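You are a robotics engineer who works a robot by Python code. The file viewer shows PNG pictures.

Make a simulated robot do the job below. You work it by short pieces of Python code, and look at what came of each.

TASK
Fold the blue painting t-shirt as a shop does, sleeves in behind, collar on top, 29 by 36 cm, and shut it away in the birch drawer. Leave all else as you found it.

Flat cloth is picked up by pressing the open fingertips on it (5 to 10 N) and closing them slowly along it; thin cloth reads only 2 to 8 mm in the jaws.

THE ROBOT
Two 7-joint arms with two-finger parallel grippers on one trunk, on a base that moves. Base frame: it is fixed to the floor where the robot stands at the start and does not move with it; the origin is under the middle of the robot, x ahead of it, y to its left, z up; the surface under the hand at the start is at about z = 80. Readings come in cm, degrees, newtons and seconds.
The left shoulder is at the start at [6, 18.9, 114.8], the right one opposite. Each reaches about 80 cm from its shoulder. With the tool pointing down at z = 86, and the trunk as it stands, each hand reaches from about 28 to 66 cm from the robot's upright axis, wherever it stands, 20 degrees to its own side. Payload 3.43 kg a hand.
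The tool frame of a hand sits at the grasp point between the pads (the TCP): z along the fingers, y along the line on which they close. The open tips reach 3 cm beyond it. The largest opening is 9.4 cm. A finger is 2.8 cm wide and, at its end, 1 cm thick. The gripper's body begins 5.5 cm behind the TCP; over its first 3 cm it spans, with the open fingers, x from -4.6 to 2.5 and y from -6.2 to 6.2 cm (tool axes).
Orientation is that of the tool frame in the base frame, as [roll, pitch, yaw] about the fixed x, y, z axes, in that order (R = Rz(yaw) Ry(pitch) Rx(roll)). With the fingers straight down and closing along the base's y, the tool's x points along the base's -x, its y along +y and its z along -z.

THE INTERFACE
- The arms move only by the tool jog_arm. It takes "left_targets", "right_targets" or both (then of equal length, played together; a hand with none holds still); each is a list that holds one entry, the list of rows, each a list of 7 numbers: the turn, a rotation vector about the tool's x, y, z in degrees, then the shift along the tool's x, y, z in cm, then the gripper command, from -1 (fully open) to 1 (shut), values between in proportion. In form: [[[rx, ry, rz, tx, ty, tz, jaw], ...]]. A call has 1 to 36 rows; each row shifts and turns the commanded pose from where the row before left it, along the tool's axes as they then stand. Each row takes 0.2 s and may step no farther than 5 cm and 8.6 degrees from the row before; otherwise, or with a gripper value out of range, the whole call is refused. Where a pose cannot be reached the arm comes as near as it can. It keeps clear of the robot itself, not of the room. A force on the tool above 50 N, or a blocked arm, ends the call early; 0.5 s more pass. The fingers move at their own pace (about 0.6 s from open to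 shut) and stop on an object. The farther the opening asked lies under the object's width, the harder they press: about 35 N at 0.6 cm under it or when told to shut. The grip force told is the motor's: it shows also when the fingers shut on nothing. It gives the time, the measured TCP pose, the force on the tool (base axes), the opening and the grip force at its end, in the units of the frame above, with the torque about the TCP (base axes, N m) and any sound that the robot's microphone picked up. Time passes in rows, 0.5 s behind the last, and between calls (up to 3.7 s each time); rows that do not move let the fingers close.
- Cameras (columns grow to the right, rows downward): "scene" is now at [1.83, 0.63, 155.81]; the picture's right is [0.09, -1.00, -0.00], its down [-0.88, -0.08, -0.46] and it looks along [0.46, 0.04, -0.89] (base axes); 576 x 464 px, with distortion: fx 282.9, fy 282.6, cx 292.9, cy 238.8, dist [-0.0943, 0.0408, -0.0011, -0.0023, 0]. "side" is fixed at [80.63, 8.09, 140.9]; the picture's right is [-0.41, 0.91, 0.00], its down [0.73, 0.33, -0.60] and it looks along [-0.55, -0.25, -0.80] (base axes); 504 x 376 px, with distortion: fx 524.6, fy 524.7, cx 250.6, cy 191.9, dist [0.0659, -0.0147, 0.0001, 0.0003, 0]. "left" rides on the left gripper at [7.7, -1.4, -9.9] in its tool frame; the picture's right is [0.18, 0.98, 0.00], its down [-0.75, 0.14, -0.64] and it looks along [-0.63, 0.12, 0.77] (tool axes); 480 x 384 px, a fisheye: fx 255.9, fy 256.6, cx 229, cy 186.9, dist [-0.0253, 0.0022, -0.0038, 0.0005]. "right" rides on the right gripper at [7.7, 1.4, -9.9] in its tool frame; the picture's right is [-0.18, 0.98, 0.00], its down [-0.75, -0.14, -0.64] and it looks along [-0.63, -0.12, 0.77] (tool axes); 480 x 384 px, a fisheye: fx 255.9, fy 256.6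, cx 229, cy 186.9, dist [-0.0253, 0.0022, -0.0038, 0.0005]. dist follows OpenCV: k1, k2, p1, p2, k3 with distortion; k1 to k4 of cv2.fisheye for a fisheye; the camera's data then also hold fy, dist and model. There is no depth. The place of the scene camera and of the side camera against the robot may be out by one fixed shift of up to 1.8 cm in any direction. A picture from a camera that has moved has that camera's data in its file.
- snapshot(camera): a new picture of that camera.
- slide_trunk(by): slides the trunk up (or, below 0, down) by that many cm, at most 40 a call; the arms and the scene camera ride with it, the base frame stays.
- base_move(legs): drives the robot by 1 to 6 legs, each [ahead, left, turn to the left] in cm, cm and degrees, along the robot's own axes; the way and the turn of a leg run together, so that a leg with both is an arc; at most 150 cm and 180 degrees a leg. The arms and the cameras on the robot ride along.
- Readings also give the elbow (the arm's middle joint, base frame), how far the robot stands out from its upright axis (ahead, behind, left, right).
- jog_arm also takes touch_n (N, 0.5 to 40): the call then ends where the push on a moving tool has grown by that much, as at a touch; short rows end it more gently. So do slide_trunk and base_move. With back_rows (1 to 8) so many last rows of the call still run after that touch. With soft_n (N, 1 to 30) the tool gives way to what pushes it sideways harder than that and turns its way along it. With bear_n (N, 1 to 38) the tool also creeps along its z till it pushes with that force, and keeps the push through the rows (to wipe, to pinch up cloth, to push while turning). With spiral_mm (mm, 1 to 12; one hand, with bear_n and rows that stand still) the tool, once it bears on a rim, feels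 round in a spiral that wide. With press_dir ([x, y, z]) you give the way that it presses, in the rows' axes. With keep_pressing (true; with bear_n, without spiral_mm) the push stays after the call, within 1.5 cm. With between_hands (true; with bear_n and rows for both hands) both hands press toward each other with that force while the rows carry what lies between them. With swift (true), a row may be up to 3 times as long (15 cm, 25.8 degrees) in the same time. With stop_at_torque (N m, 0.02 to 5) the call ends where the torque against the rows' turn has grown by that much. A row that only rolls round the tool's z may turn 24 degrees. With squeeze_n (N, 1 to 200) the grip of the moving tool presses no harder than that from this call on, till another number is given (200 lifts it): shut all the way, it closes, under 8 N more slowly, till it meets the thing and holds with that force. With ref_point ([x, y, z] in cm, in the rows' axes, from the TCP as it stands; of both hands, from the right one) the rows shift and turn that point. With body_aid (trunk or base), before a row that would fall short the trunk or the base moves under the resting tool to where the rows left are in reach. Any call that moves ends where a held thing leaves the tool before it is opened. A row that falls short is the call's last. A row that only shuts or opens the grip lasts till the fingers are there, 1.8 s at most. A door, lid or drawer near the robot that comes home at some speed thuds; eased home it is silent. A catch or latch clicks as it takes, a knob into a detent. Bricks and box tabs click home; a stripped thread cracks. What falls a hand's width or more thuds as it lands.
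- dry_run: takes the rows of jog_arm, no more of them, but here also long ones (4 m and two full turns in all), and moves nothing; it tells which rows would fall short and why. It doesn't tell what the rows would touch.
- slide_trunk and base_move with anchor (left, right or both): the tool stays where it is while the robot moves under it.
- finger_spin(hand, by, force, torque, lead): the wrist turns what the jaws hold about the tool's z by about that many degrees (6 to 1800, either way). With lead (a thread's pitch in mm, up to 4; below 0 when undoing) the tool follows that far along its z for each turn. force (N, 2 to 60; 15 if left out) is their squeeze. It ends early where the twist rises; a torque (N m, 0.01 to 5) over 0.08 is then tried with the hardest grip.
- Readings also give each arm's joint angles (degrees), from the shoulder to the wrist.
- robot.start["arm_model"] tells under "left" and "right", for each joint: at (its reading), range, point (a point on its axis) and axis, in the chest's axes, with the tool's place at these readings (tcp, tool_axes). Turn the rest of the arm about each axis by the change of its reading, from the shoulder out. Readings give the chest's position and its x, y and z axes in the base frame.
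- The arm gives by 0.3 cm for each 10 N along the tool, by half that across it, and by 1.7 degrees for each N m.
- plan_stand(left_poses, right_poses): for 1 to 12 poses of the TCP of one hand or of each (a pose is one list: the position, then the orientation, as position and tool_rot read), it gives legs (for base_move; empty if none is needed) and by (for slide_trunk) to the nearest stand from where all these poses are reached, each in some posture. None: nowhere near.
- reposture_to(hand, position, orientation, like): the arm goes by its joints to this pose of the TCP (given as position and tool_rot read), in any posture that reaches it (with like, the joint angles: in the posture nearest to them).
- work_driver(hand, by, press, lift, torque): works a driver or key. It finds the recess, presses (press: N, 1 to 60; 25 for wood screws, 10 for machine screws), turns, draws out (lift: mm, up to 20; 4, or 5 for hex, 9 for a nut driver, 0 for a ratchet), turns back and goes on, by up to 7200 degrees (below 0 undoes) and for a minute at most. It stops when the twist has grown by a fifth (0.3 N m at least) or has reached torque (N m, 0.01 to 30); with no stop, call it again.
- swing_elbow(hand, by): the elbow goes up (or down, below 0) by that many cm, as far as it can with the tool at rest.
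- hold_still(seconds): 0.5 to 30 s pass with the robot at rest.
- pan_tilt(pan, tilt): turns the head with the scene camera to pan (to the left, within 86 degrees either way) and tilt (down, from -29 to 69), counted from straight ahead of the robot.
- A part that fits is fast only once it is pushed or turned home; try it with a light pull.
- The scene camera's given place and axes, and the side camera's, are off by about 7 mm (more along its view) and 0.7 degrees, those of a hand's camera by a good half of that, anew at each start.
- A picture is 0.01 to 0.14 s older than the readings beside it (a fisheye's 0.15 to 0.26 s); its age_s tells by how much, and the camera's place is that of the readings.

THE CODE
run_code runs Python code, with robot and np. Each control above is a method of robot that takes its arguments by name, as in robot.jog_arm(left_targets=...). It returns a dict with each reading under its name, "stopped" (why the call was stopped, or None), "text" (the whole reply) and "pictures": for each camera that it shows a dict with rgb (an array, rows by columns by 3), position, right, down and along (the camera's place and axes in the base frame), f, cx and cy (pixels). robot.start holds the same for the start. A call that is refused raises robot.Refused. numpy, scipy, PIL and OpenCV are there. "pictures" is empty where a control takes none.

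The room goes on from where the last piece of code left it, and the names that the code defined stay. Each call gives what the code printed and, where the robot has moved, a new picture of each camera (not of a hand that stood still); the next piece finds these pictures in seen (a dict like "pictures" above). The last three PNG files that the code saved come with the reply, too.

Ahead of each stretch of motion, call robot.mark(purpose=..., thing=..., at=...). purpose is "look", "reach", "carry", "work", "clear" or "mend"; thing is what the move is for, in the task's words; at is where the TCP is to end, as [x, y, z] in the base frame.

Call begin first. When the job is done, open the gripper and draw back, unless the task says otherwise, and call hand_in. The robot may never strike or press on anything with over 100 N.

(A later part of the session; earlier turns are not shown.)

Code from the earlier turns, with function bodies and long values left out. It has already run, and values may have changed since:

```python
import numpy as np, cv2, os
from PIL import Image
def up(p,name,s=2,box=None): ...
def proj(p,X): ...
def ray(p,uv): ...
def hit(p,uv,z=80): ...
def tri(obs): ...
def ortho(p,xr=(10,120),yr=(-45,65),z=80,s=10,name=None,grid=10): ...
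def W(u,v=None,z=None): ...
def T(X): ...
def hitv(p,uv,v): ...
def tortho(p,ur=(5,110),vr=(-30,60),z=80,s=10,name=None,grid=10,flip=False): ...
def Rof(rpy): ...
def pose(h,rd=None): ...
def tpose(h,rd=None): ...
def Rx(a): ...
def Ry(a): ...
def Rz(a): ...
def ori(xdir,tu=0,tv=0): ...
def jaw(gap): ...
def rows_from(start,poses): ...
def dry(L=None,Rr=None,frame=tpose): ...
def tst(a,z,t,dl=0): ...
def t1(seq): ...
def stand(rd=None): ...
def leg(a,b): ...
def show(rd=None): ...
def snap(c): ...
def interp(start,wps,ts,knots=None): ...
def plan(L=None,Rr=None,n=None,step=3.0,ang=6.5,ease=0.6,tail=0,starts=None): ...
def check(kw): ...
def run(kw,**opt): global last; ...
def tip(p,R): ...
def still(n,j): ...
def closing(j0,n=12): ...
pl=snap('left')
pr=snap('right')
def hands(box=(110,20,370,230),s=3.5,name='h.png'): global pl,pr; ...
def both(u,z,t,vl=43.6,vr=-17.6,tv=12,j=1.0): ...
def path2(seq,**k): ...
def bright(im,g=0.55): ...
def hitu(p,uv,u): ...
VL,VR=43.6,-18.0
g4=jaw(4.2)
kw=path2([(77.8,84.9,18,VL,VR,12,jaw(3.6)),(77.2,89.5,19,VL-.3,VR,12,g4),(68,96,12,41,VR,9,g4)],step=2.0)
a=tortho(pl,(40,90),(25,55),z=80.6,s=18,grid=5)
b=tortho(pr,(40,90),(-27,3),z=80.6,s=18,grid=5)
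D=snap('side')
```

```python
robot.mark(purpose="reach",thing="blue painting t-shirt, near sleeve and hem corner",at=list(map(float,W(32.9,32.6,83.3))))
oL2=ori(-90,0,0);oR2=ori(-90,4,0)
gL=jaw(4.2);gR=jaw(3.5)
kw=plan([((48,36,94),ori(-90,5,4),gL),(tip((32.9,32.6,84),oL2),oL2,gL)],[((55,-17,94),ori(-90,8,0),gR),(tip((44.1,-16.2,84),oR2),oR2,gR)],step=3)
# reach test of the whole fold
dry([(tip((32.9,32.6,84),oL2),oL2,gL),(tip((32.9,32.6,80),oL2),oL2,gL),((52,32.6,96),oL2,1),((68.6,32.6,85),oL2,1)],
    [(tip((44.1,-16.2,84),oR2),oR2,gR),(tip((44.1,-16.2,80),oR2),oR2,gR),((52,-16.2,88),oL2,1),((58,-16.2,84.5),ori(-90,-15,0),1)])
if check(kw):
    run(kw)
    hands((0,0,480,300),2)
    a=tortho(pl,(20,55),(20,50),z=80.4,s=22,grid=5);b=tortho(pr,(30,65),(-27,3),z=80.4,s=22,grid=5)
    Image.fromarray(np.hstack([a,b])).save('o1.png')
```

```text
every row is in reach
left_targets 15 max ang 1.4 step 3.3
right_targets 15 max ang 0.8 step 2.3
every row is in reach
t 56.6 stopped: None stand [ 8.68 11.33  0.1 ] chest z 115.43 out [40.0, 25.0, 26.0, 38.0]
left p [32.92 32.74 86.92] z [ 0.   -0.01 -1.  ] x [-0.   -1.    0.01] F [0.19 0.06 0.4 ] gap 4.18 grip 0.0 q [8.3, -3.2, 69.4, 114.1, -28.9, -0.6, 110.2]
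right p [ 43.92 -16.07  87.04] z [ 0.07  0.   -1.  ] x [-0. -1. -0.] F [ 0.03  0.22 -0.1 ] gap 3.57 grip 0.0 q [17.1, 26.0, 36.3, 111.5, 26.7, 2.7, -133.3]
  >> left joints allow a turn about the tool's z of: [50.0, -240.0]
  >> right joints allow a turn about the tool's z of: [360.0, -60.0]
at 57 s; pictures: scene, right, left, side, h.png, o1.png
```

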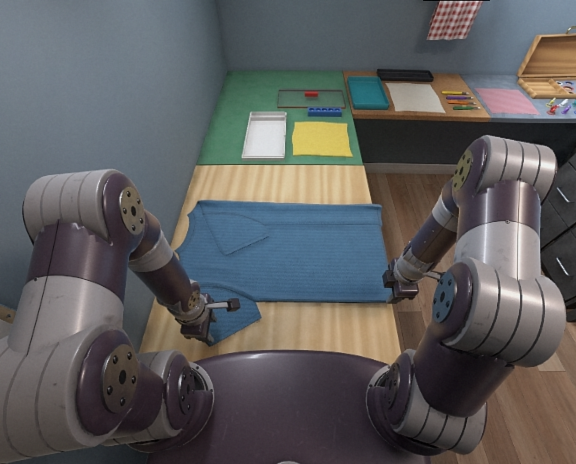

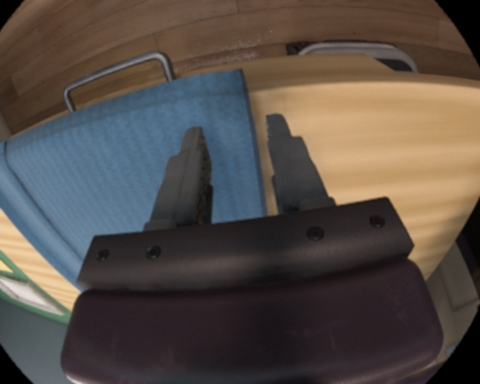

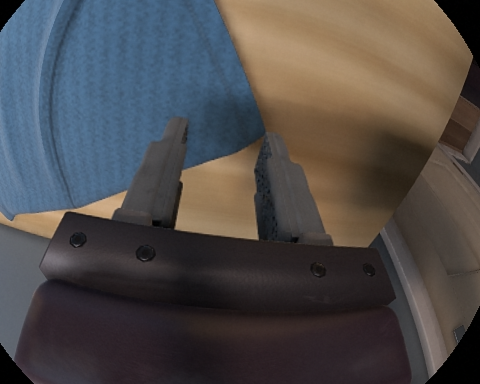

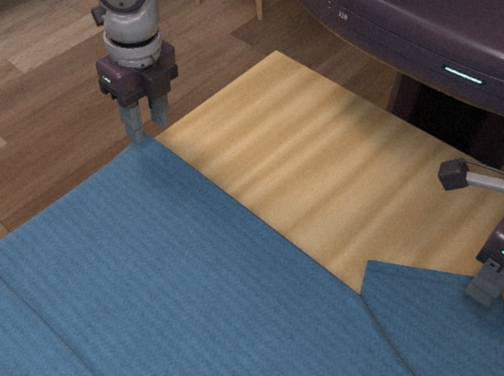

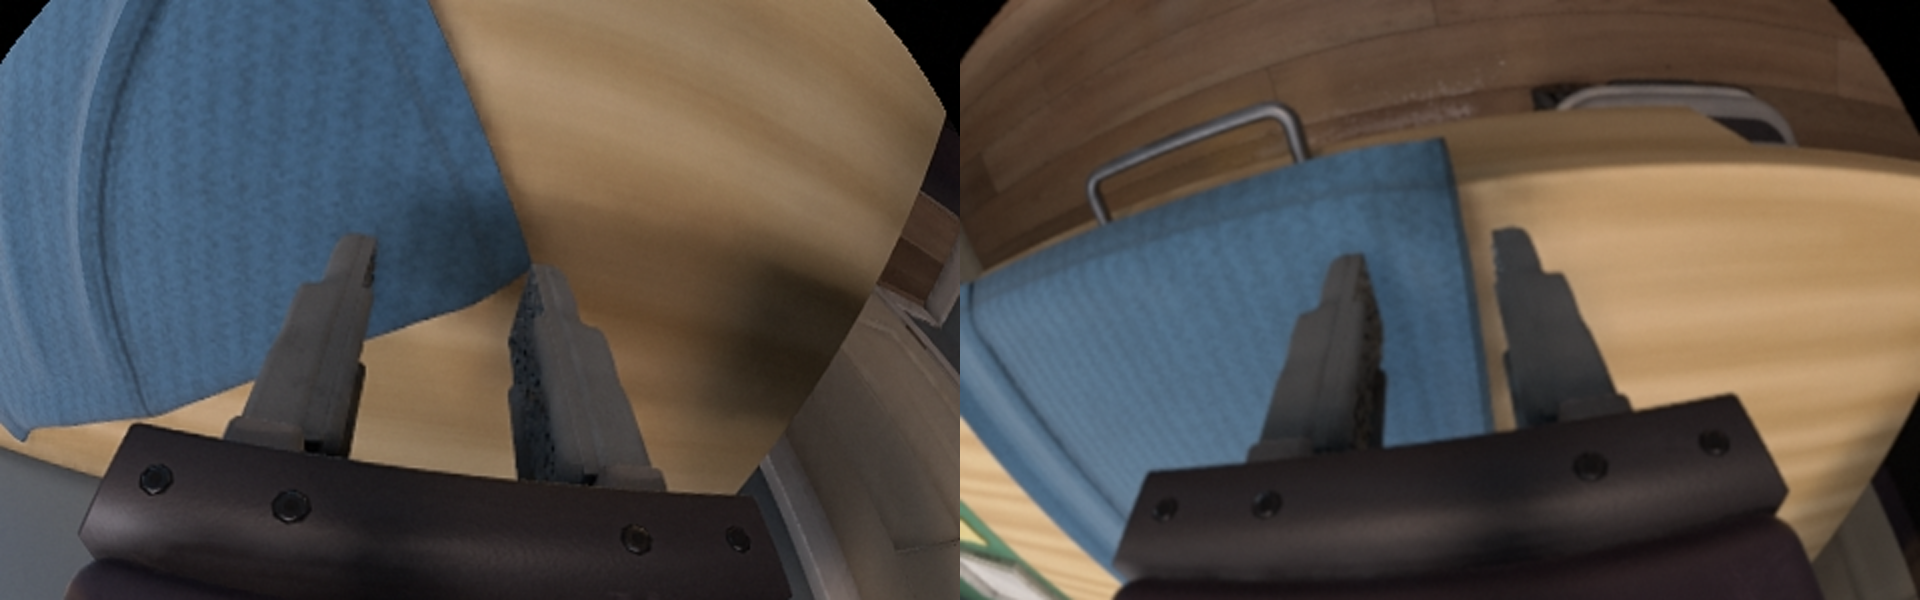

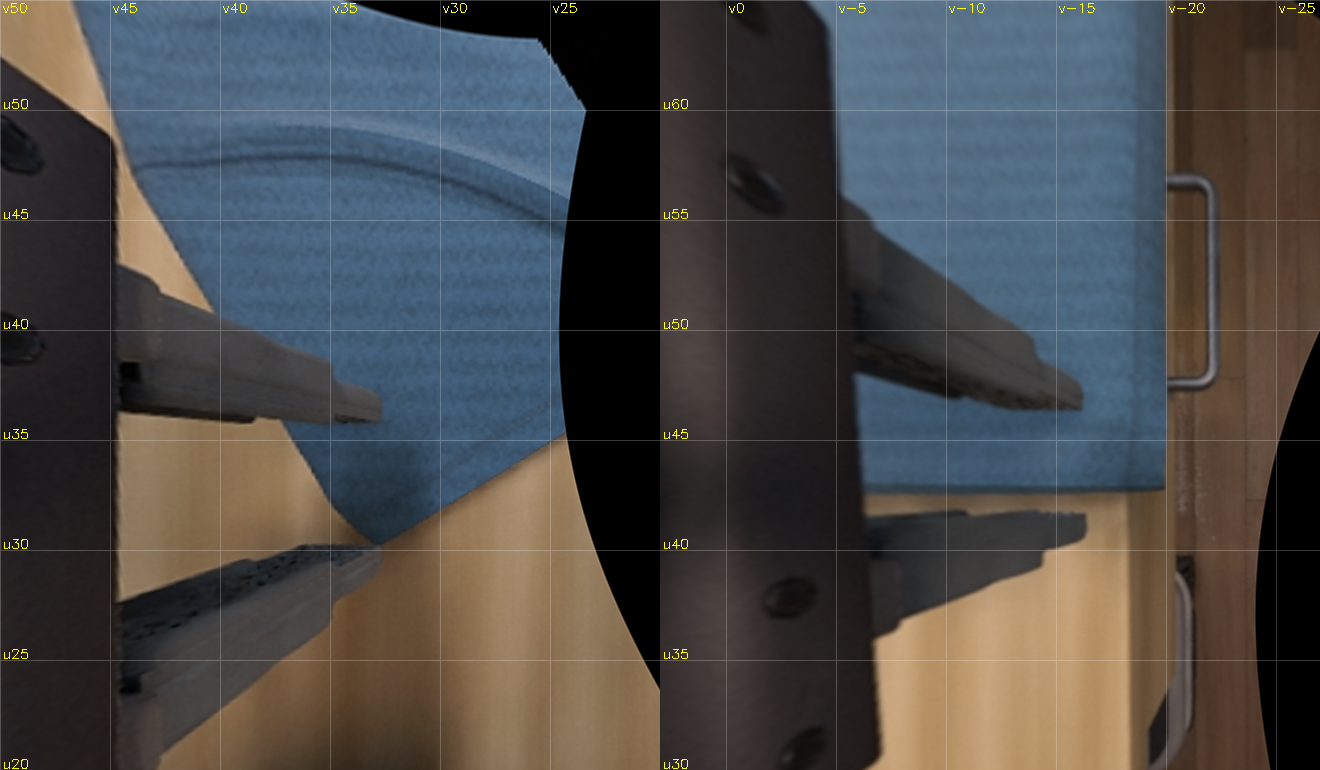

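```python
kw=plan([(tip((33.4,32.4,80.9),oL2),oL2,gL)],[(tip((44.15,-16.3,80.9),oR2),oR2,gR)],step=1.2)
run(kw)
def pinch_rows(gap0,side=0,n=8,wait=6,gend=1.5):
    """side: +1/-1 = shift along tool y so that one finger stays put"""
    rows=still(wait,jaw(gap0));gs=np.linspace(gap0,gend,n+1)
    for a,b in zip(gs[:-1],gs[1:]): rows.append([0,0,0,0,side*(a-b)/2,0,jaw(b)])
    rows.append([0,0,0,0,side*(gend-0.6)/2,0,1.0]);rows+=still(3,1.0)
    return rows
run(dict(left_targets=[pinch_rows(4.2,-1)],right_targets=[pinch_rows(3.5,-1)]),bear_n=7)
hands()
```

```text
t 58.6 stopped: None stand [ 8.68 11.33  0.1 ] chest z 115.43 out [40.0, 25.0, 26.0, 38.0]
left p [33.42 32.36 83.85] z [ 0.  0. -1.] x [-0. -1. -0.] F [0.09 0.03 0.2 ] gap 4.18 grip 0.0 q [6.5, -4.0, 81.3, 102.1, -27.2, 0.5, 110.4]
right p [ 44.   -16.33  83.85] z [ 0.07  0.   -1.  ] x [-0. -1. -0.] F [-0.41  0.28 -0.2 ] gap 3.57 grip 0.2 q [17.4, 25.2, 48.8, 100.1, 29.4, 2.5, -136.4]
  >> left joints allow a turn about the tool's z of: [70.0, -240.0]
  >> right joints allow a turn about the tool's z of: [360.0, -60.0]
t 62.5 stopped: None stand [ 8.67 11.33  0.1 ] chest z 115.46 out [41.0, 25.0, 26.0, 38.0]
left p [35.1  32.42 83.21] z [-0.01  0.01 -1.  ] x [ 0.01 -1.   -0.01] F [-1.71  0.38  5.4 ] gap 0.21 grip 34.5 q [5.9, 3.6, 76.1, 100.1, -25.9, 0.7, 110.1]
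right p [ 45.41 -16.31  83.29] z [ 0.07 -0.01 -1.  ] x [ 0.   -1.    0.01] F [-1.77 -1.01  6.6 ] gap 0.27 grip 35.1 q [16.4, 31.0, 42.3, 100.9, 27.6, 1.9, -133.9]
  >> left joints allow a turn about the tool's z of: [360.0, -250.0]
  >> right joints allow a turn about the tool's z of: [360.0, -60.0]
at 63 s; pictures: scene, right, left, side, h.png
```

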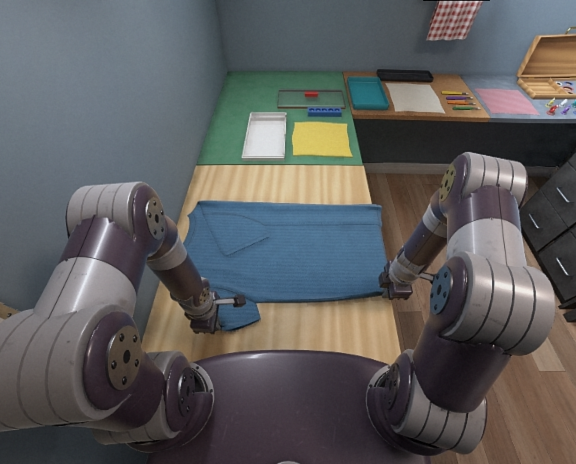

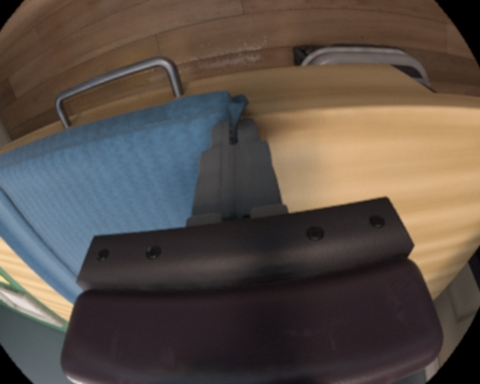

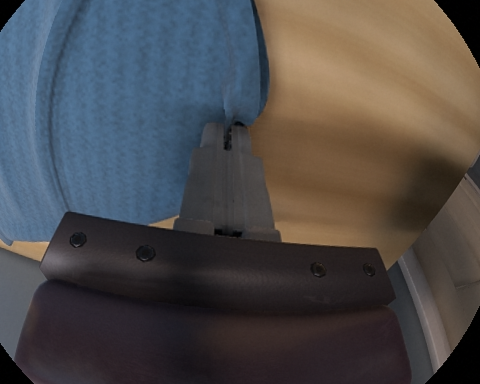

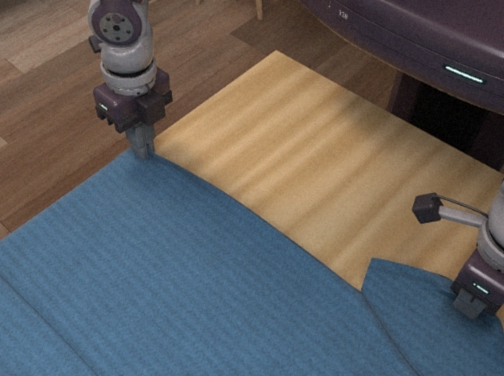

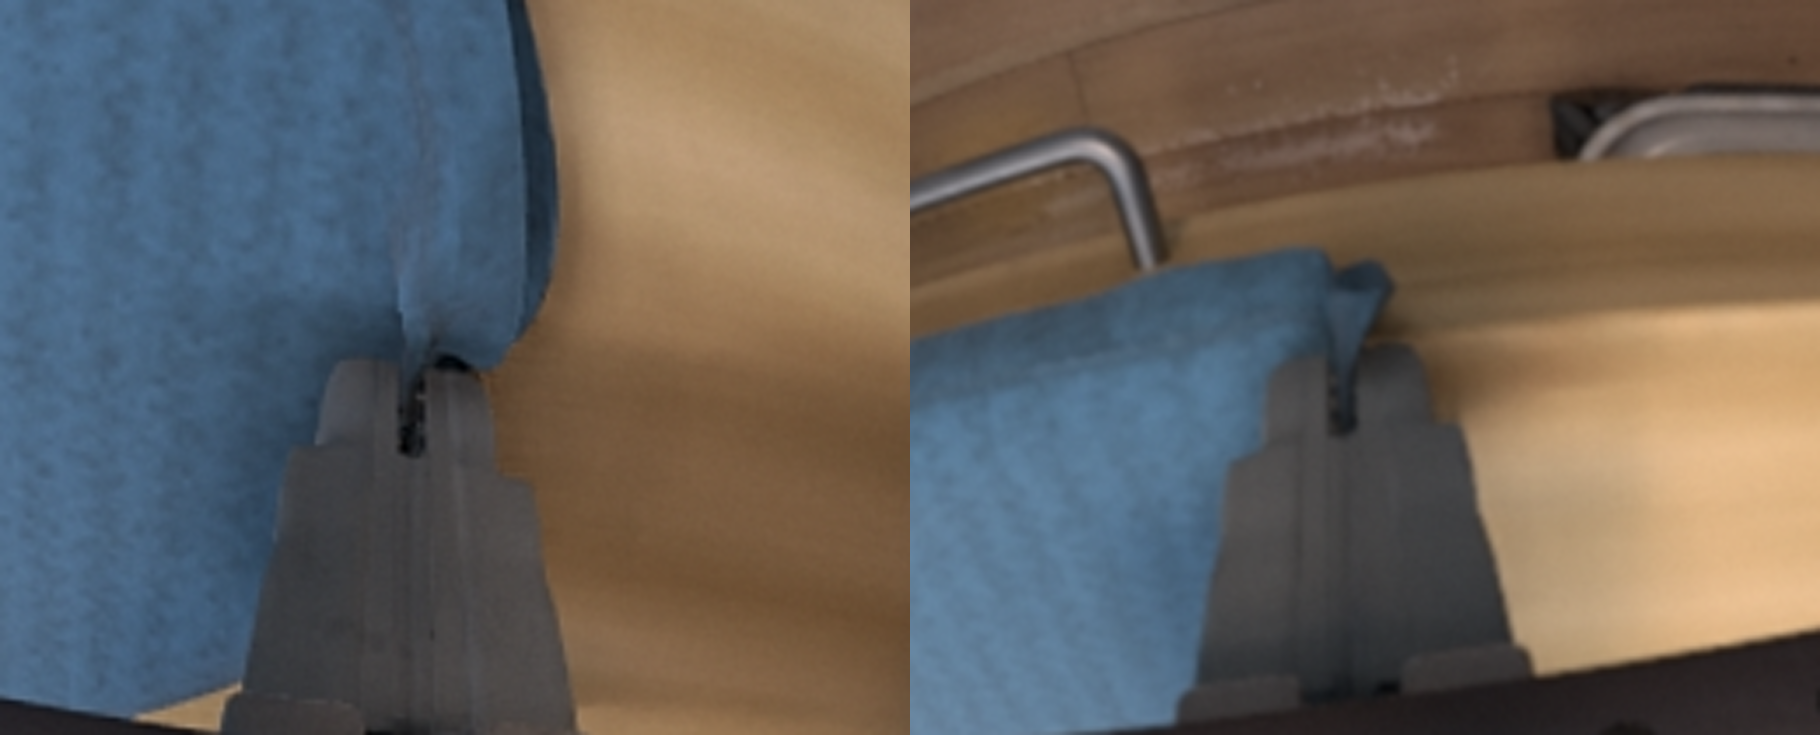

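```python
robot.mark(purpose="work",thing="blue painting t-shirt, near side",at=list(map(float,W(67.7,32.4,85.2))))
def arc(u0,u1,v0,v1,z0,z1,h,t0,t1,m=8):
    out=[]
    for s in np.linspace(0,1,m+1)[1:]:
        c=0.55*(1-np.cos(np.pi*s))/2+0.45*s
        o=ori(-90,t0+(t1-t0)*s,0)
        out.append((tip((u0+(u1-u0)*c,v0+(v1-v0)*s,z0+(z1-z0)*s+h*np.sin(np.pi*s)),o),o,1.0))
    return out
kw=plan(arc(35.1,67.7,32.4,32.4,80.2,82.3,11.5,0,-2),arc(45.6,57.3,-16.3,-16.3,80.3,81.9,4.6,4,-18),step=1.8)
if check(kw):
    run(kw);hands((0,0,480,300),2)
    S=snap('scene');tortho(S,(30,100),z=80.8,s=12,name='o1.png')
```

```text
left_targets 27 max ang 0.1 step 2.1
right_targets 27 max ang 1.1 step 0.8
right hand would fall short: row 27 (row 27: joint 6 at its end (1 is at the shoulder); short by 0.3 cm and 0.0 degrees; the last pose is in reach with the trunk moved by 5.0 cm; with body_aid the robot looks for a place from which the rows are in reach)
at 63 s; pictures: scene, side
```

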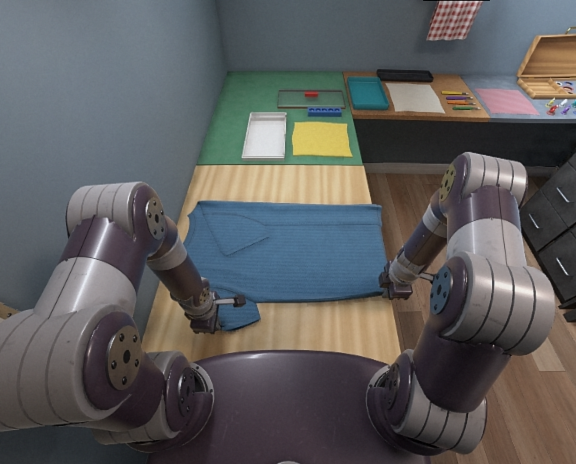

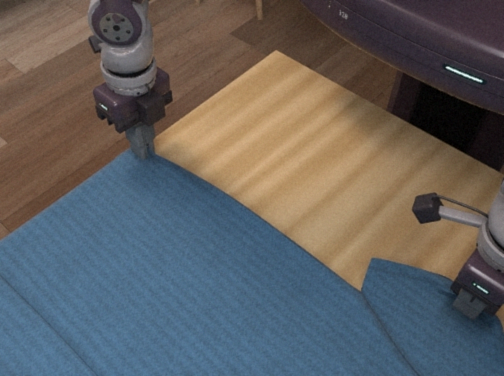

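```python
kw=plan(arc(35.1,67.7,32.4,32.4,80.2,82.3,11.5,0,0),arc(45.6,57.3,-16.3,-16.3,80.3,81.9,4.6,4,-12),step=1.8)
if check(kw):
    run(kw);hands((0,0,480,300),2)
    S=snap('scene');tortho(S,(30,100),z=80.8,s=12,name='o1.png')
```

```text
left_targets 27 max ang 0.1 step 2.1
right_targets 27 max ang 0.8 step 0.8
every row is in reach
t 68.5 stopped: None stand [ 8.68 11.33  0.1 ] chest z 115.79 out [64.0, 25.0, 26.0, 38.0]
left p [67.8  32.23 85.3 ] z [ 0.01 -0.   -1.  ] x [-0. -1.  0.] F [-0.13 -0.25  0.2 ] gap 0.21 grip 34.4 q [2.2, 74.7, -6.8, 67.3, 0.1, 44.1, 87.5]
right p [ 57.99 -16.33  84.6 ] z [-0.21  0.   -0.98] x [-0. -1. -0.] F [-0.03  0.09  0.3 ] gap 0.27 grip 35.0 q [10.5, 67.9, -3.5, 82.4, -2.9, 45.2, -98.2]
  >> left joints allow a turn about the tool's z of: [260.0, -80.0]
  >> right joints allow a turn about the tool's z of: [270.0, -70.0]
at 69 s; pictures: scene, right, left, side, h.png, o1.png
```

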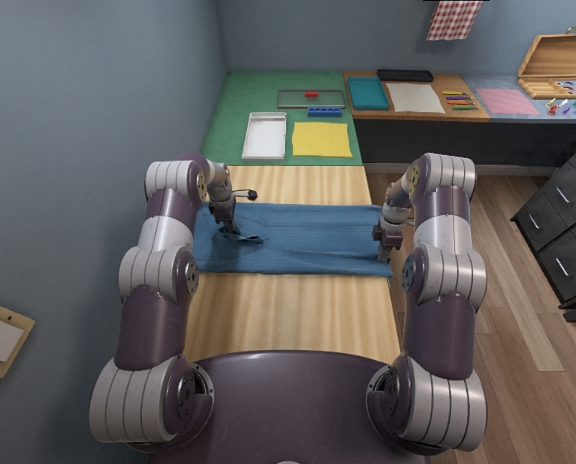

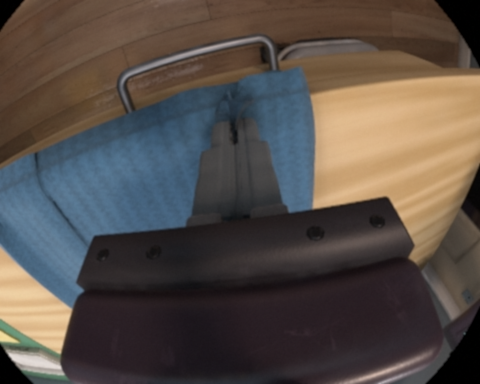

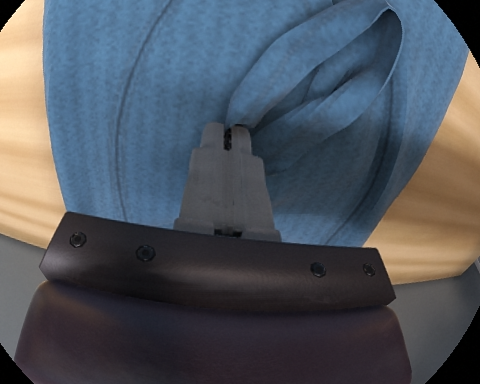

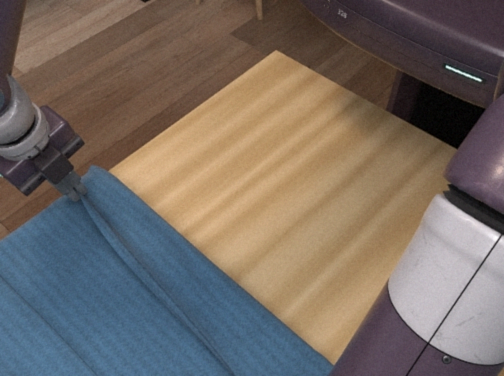

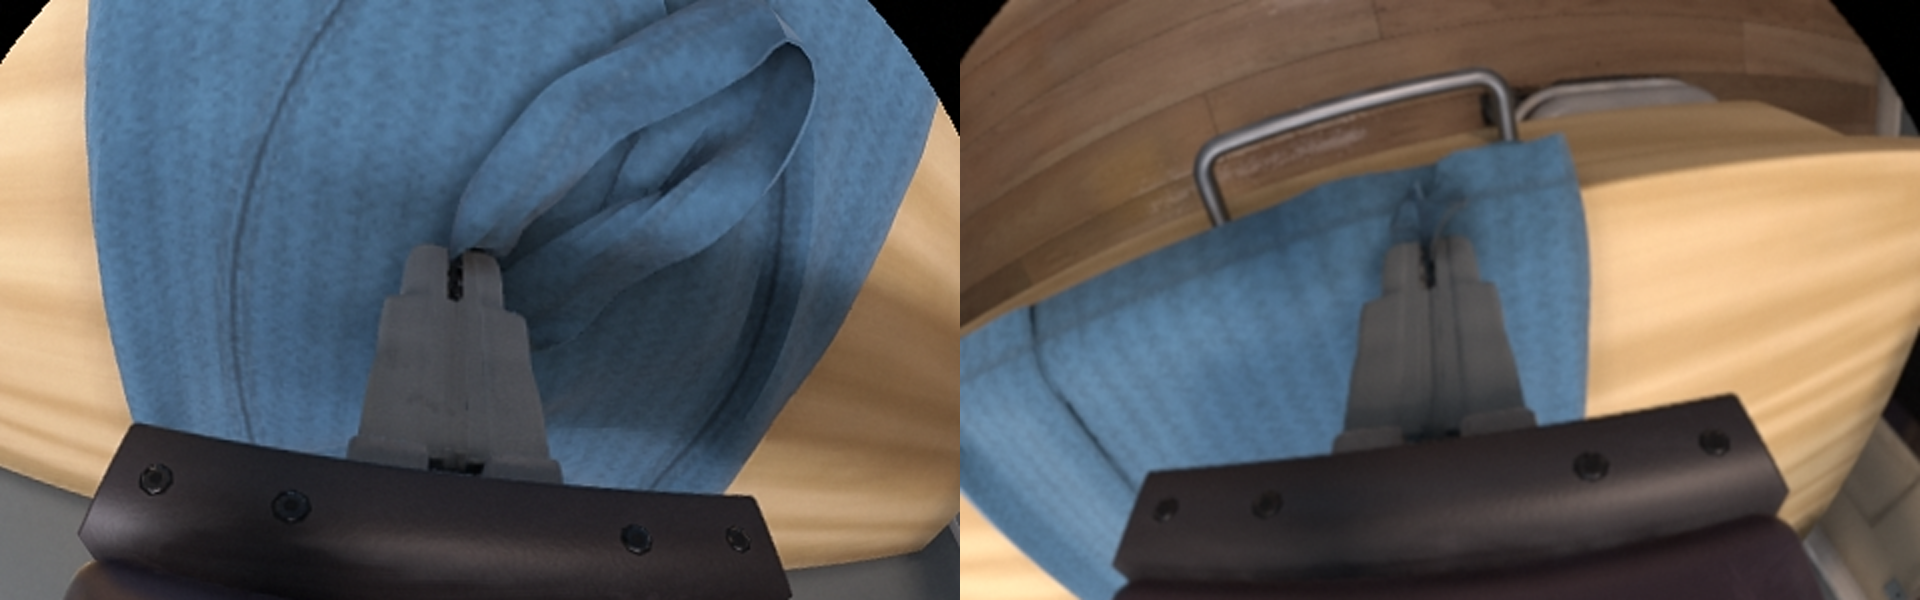

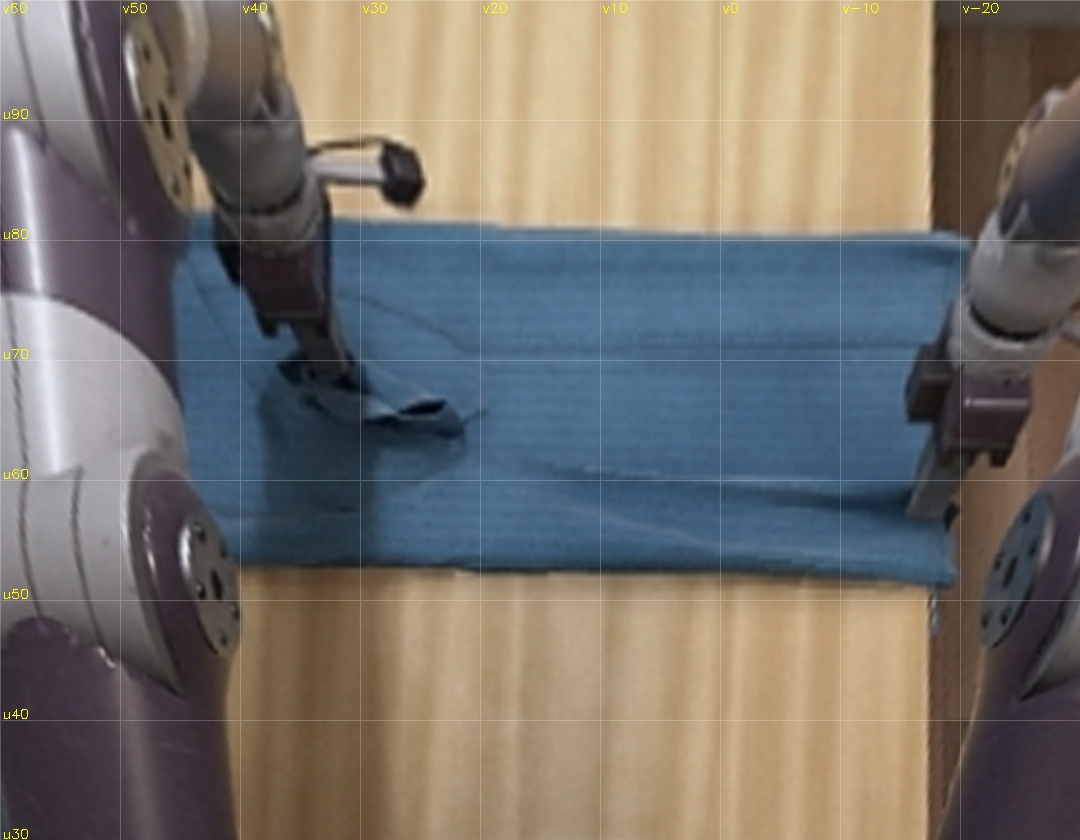

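```python
robot.mark(purpose="clear",thing="blue painting t-shirt",at=list(map(float,W(64,30,98))))
oa=ori(-90,0,0);ob=ori(-90,-10,0)
kw=plan([((69.0,32.3,85.6),oa,jaw(3.4)),((69.6,32.3,90),ori(-90,5,0),jaw(4.2)),((63,29,99),ori(-90,5,0),jaw(4.2))],
        [((59.0,-16.3,85.0),ob,jaw(3.4)),((59.4,-16.3,89.5),ori(-90,-5,0),jaw(4.2)),((58,-17,99),ori(-90,5,0),jaw(4.2))],step=2.0)
if check(kw):
    run(kw);hands((0,0,480,300),2)
    S=snap('scene');tortho(S,(30,100),z=80.8,s=12,name='o1.png')
```

```text
left_targets 11 max ang 2.2 step 2.3
right_targets 11 max ang 2.3 step 2.3
every row is in reach
t 71.6 stopped: None stand [ 8.68 11.33  0.1 ] chest z 115.07 out [59.0, 25.0, 26.0, 39.0]
left p [63.03 28.98 99.09] z [ 0.09  0.   -1.  ] x [-0. -1. -0.] F [-0.19  0.25  0.3 ] gap 4.3 grip 0.2 q [-1.5, 46.3, -5.1, 92.4, -0.3, 41.4, 91.5]
right p [ 57.9  -16.99  98.98] z [ 0.09 -0.   -1.  ] x [-0. -1.  0.] F [-0.03  0.41  0.3 ] gap 4.26 grip 0.1 q [12.8, 39.4, -2.8, 103.6, 2.0, 34.8, -104.3]
  >> left joints allow a turn about the tool's z of: [260.0, -80.0]
  >> right joints allow a turn about the tool's z of: [270.0, -60.0]
at 72 s; pictures: scene, right, left, side, h.png, o1.png
```

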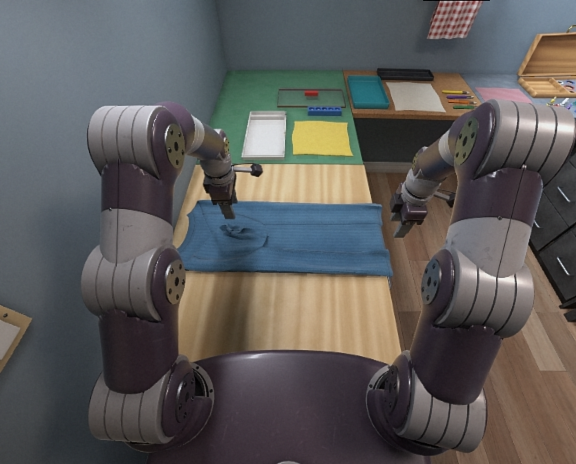

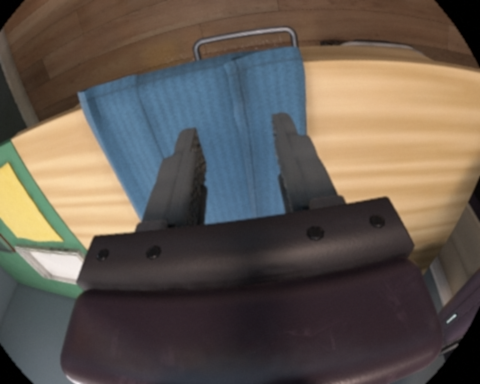

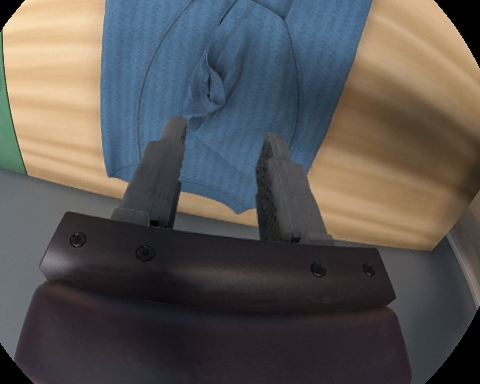

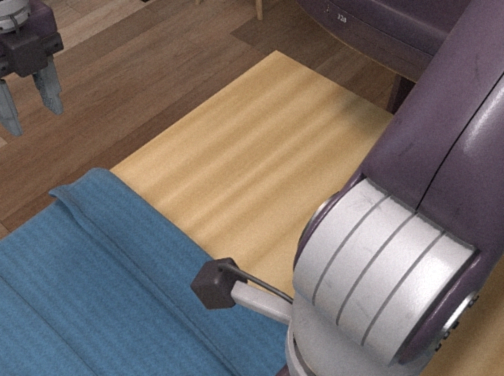

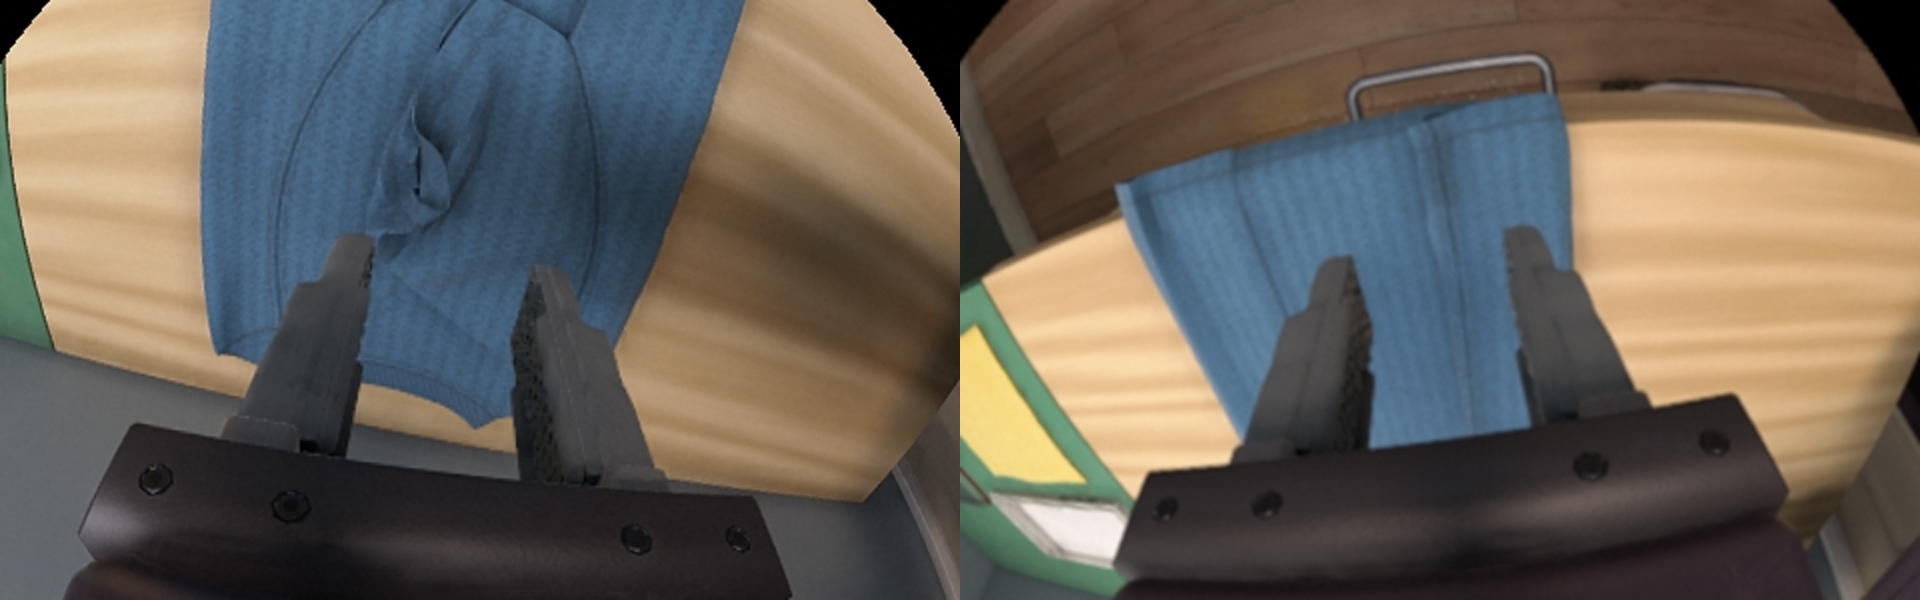

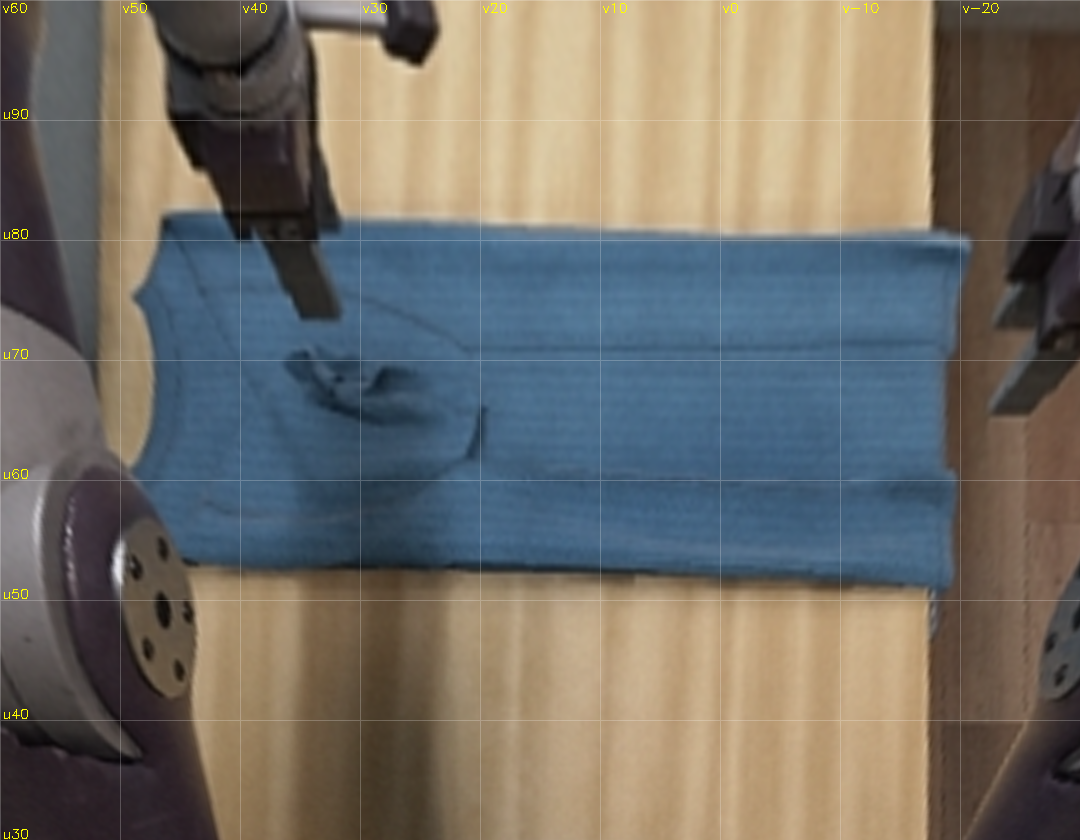

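```python
up(bright(pl['rgb'],0.8),'l.png',8,(150,0,310,140))
a=tortho(pl,(50,85),(15,55),z=81.2,s=25,grid=5);Image.fromarray(a).save('o1.png')
up(bright(S['rgb'],0.7),'s.png',12,(200,205,290,265))
```

```text
at 72 s; pictures: l.png, o1.png, s.png
```

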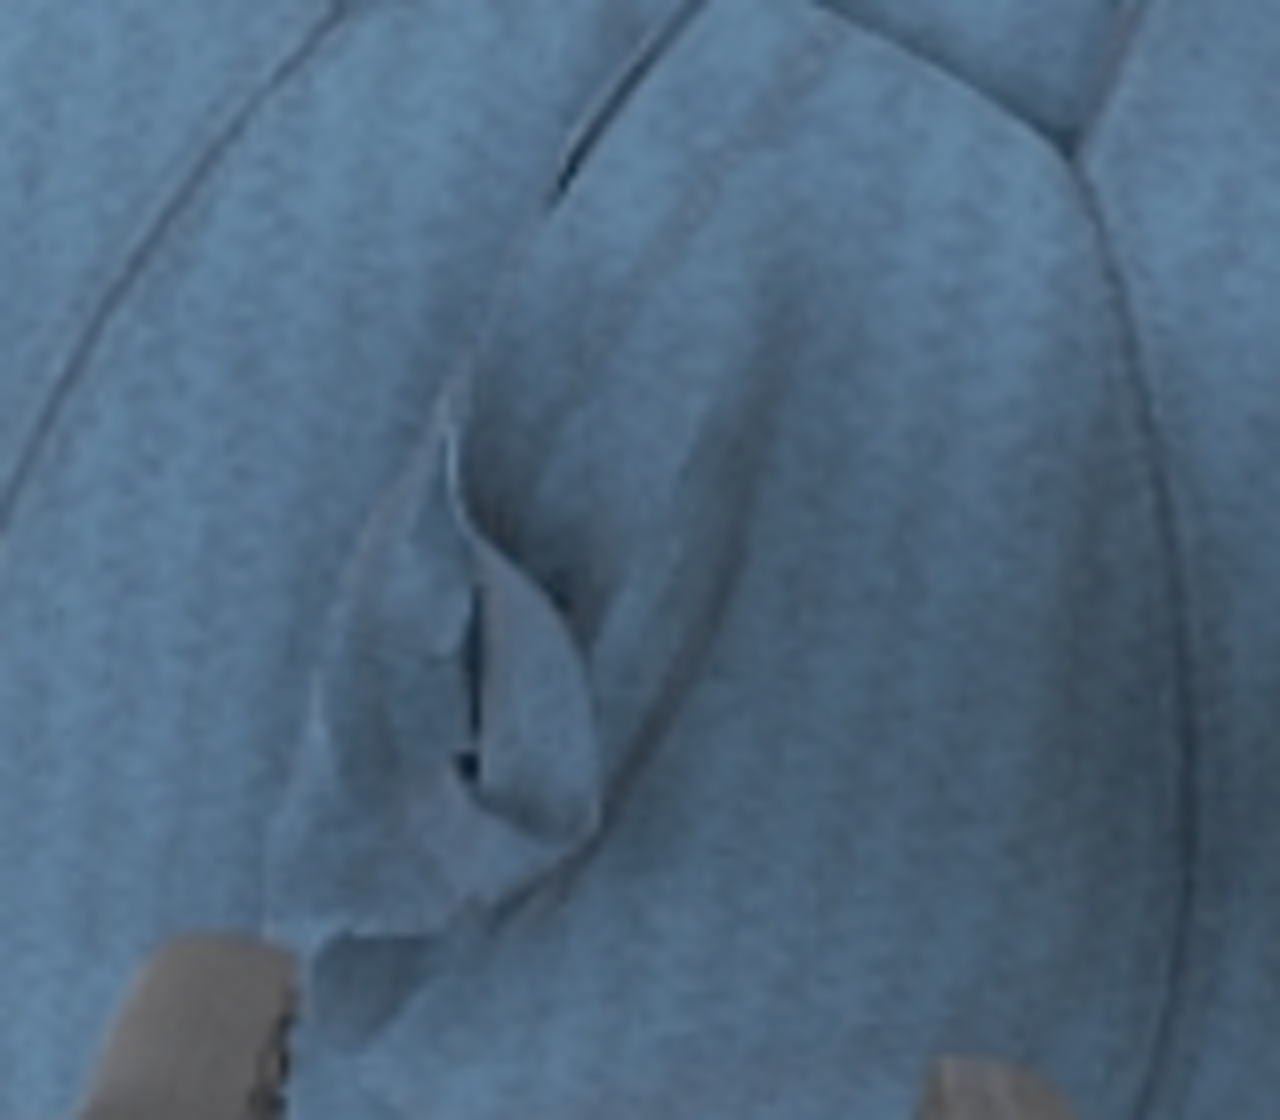

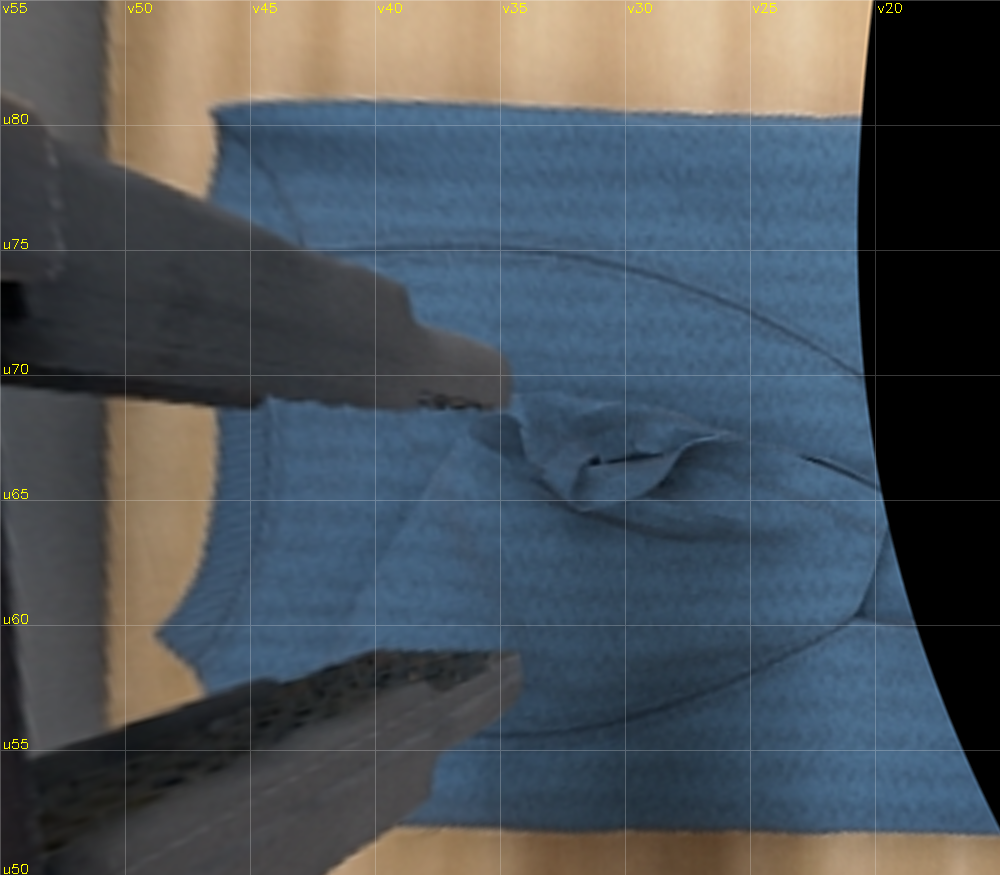

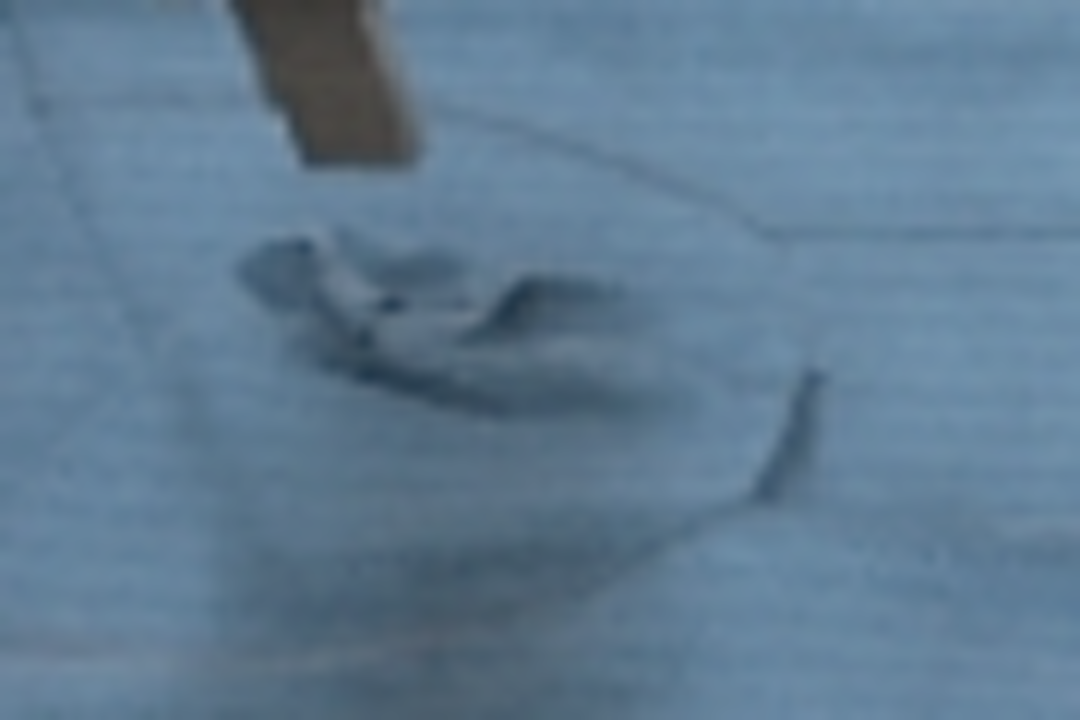

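```python
def z2(a,b): return (a[0]+a[2]/a[4]-0.5*(1-1/a[4]),a[1]+a[3]/a[4]-0.5*(1-1/a[4]))
for nm,l,s in [('ear tip',(598,822),(365,345)),('armpit',(1070,150),(755,500)),('ear corner',(305,950),(312,240)),('cuff',(452,480),(520,280))]:
    X,e=tri([(pl,z2((150,0,*l,8),0)),(S,z2((200,205,*s,12),0))]);print(nm,T(X),e)
```

```text
ear tip [64.53 31.04 84.03] [array([-1.3,  3.5]), array([1.2, 0.4])]
armpit [60.57 20.79 82.8 ] [array([-0. ,  0.6]), array([ 0.2, -0. ])]
ear corner [68.08 33.24 84.18] [array([-0.3,  0.6]), array([0.2, 0.1])]
cuff [67.09 27.06 83.64] [array([-0.9,  4.9]), array([1.6, 0.2])]
at 72 s; pictures: none, as the robot has not moved
```

```python
robot.mark(purpose="work",thing="blue painting t-shirt, sleeve tip",at=list(map(float,W(73.5,32.5,84.4))))
o1=ori(-90,12,0);o2=ori(-90,14,0)
kw=plan([(tip((60,31.3,85),o1),o1,1.0),(tip((62.3,31.5,81.6),o1),o1,1.0),(tip((68,32,81.5),o2),o2,1.0),(tip((74,32.5,81.7),o2),o2,1.0),(tip((74,32,87),o2),o2,0.6),((64,29,99),ori(-90,5,0),jaw(4.2))],step=2.0)
if check(kw):
    run(kw);pl=snap('left');up(bright(pl['rgb'],0.8),'l.png',4,(80,0,400,240))
    S=snap('scene');tortho(S,(40,95),z=80.8,s=12,name='o1.png')
```

```text
left_targets 27 max ang 1.3 step 3.0
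every row is in reach
t 77.4 stopped: None stand [ 8.68 11.33  0.1 ] chest z 115.07 out [60.0, 25.0, 26.0, 39.0]
left p [63.97 29.06 99.03] z [ 0.09 -0.   -1.  ] x [ 0.01 -1.    0.  ] F [-0.03  0.09  0.2 ] gap 4.2 grip 0.1 q [-1.3, 46.5, -2.6, 88.1, 0.1, 43.0, 91.4]
right p [ 57.95 -16.98  98.96] z [ 0.09 -0.   -1.  ] x [-0. -1.  0.] F [-0.38  0.19 -0.1 ] gap 4.26 grip 0.1 q [12.8, 39.5, -2.9, 103.5, 2.0, 34.9, -104.3]
  >> left joints allow a turn about the tool's z of: [260.0, -80.0]
at 77 s; pictures: scene, left, side, l.png, o1.png
```

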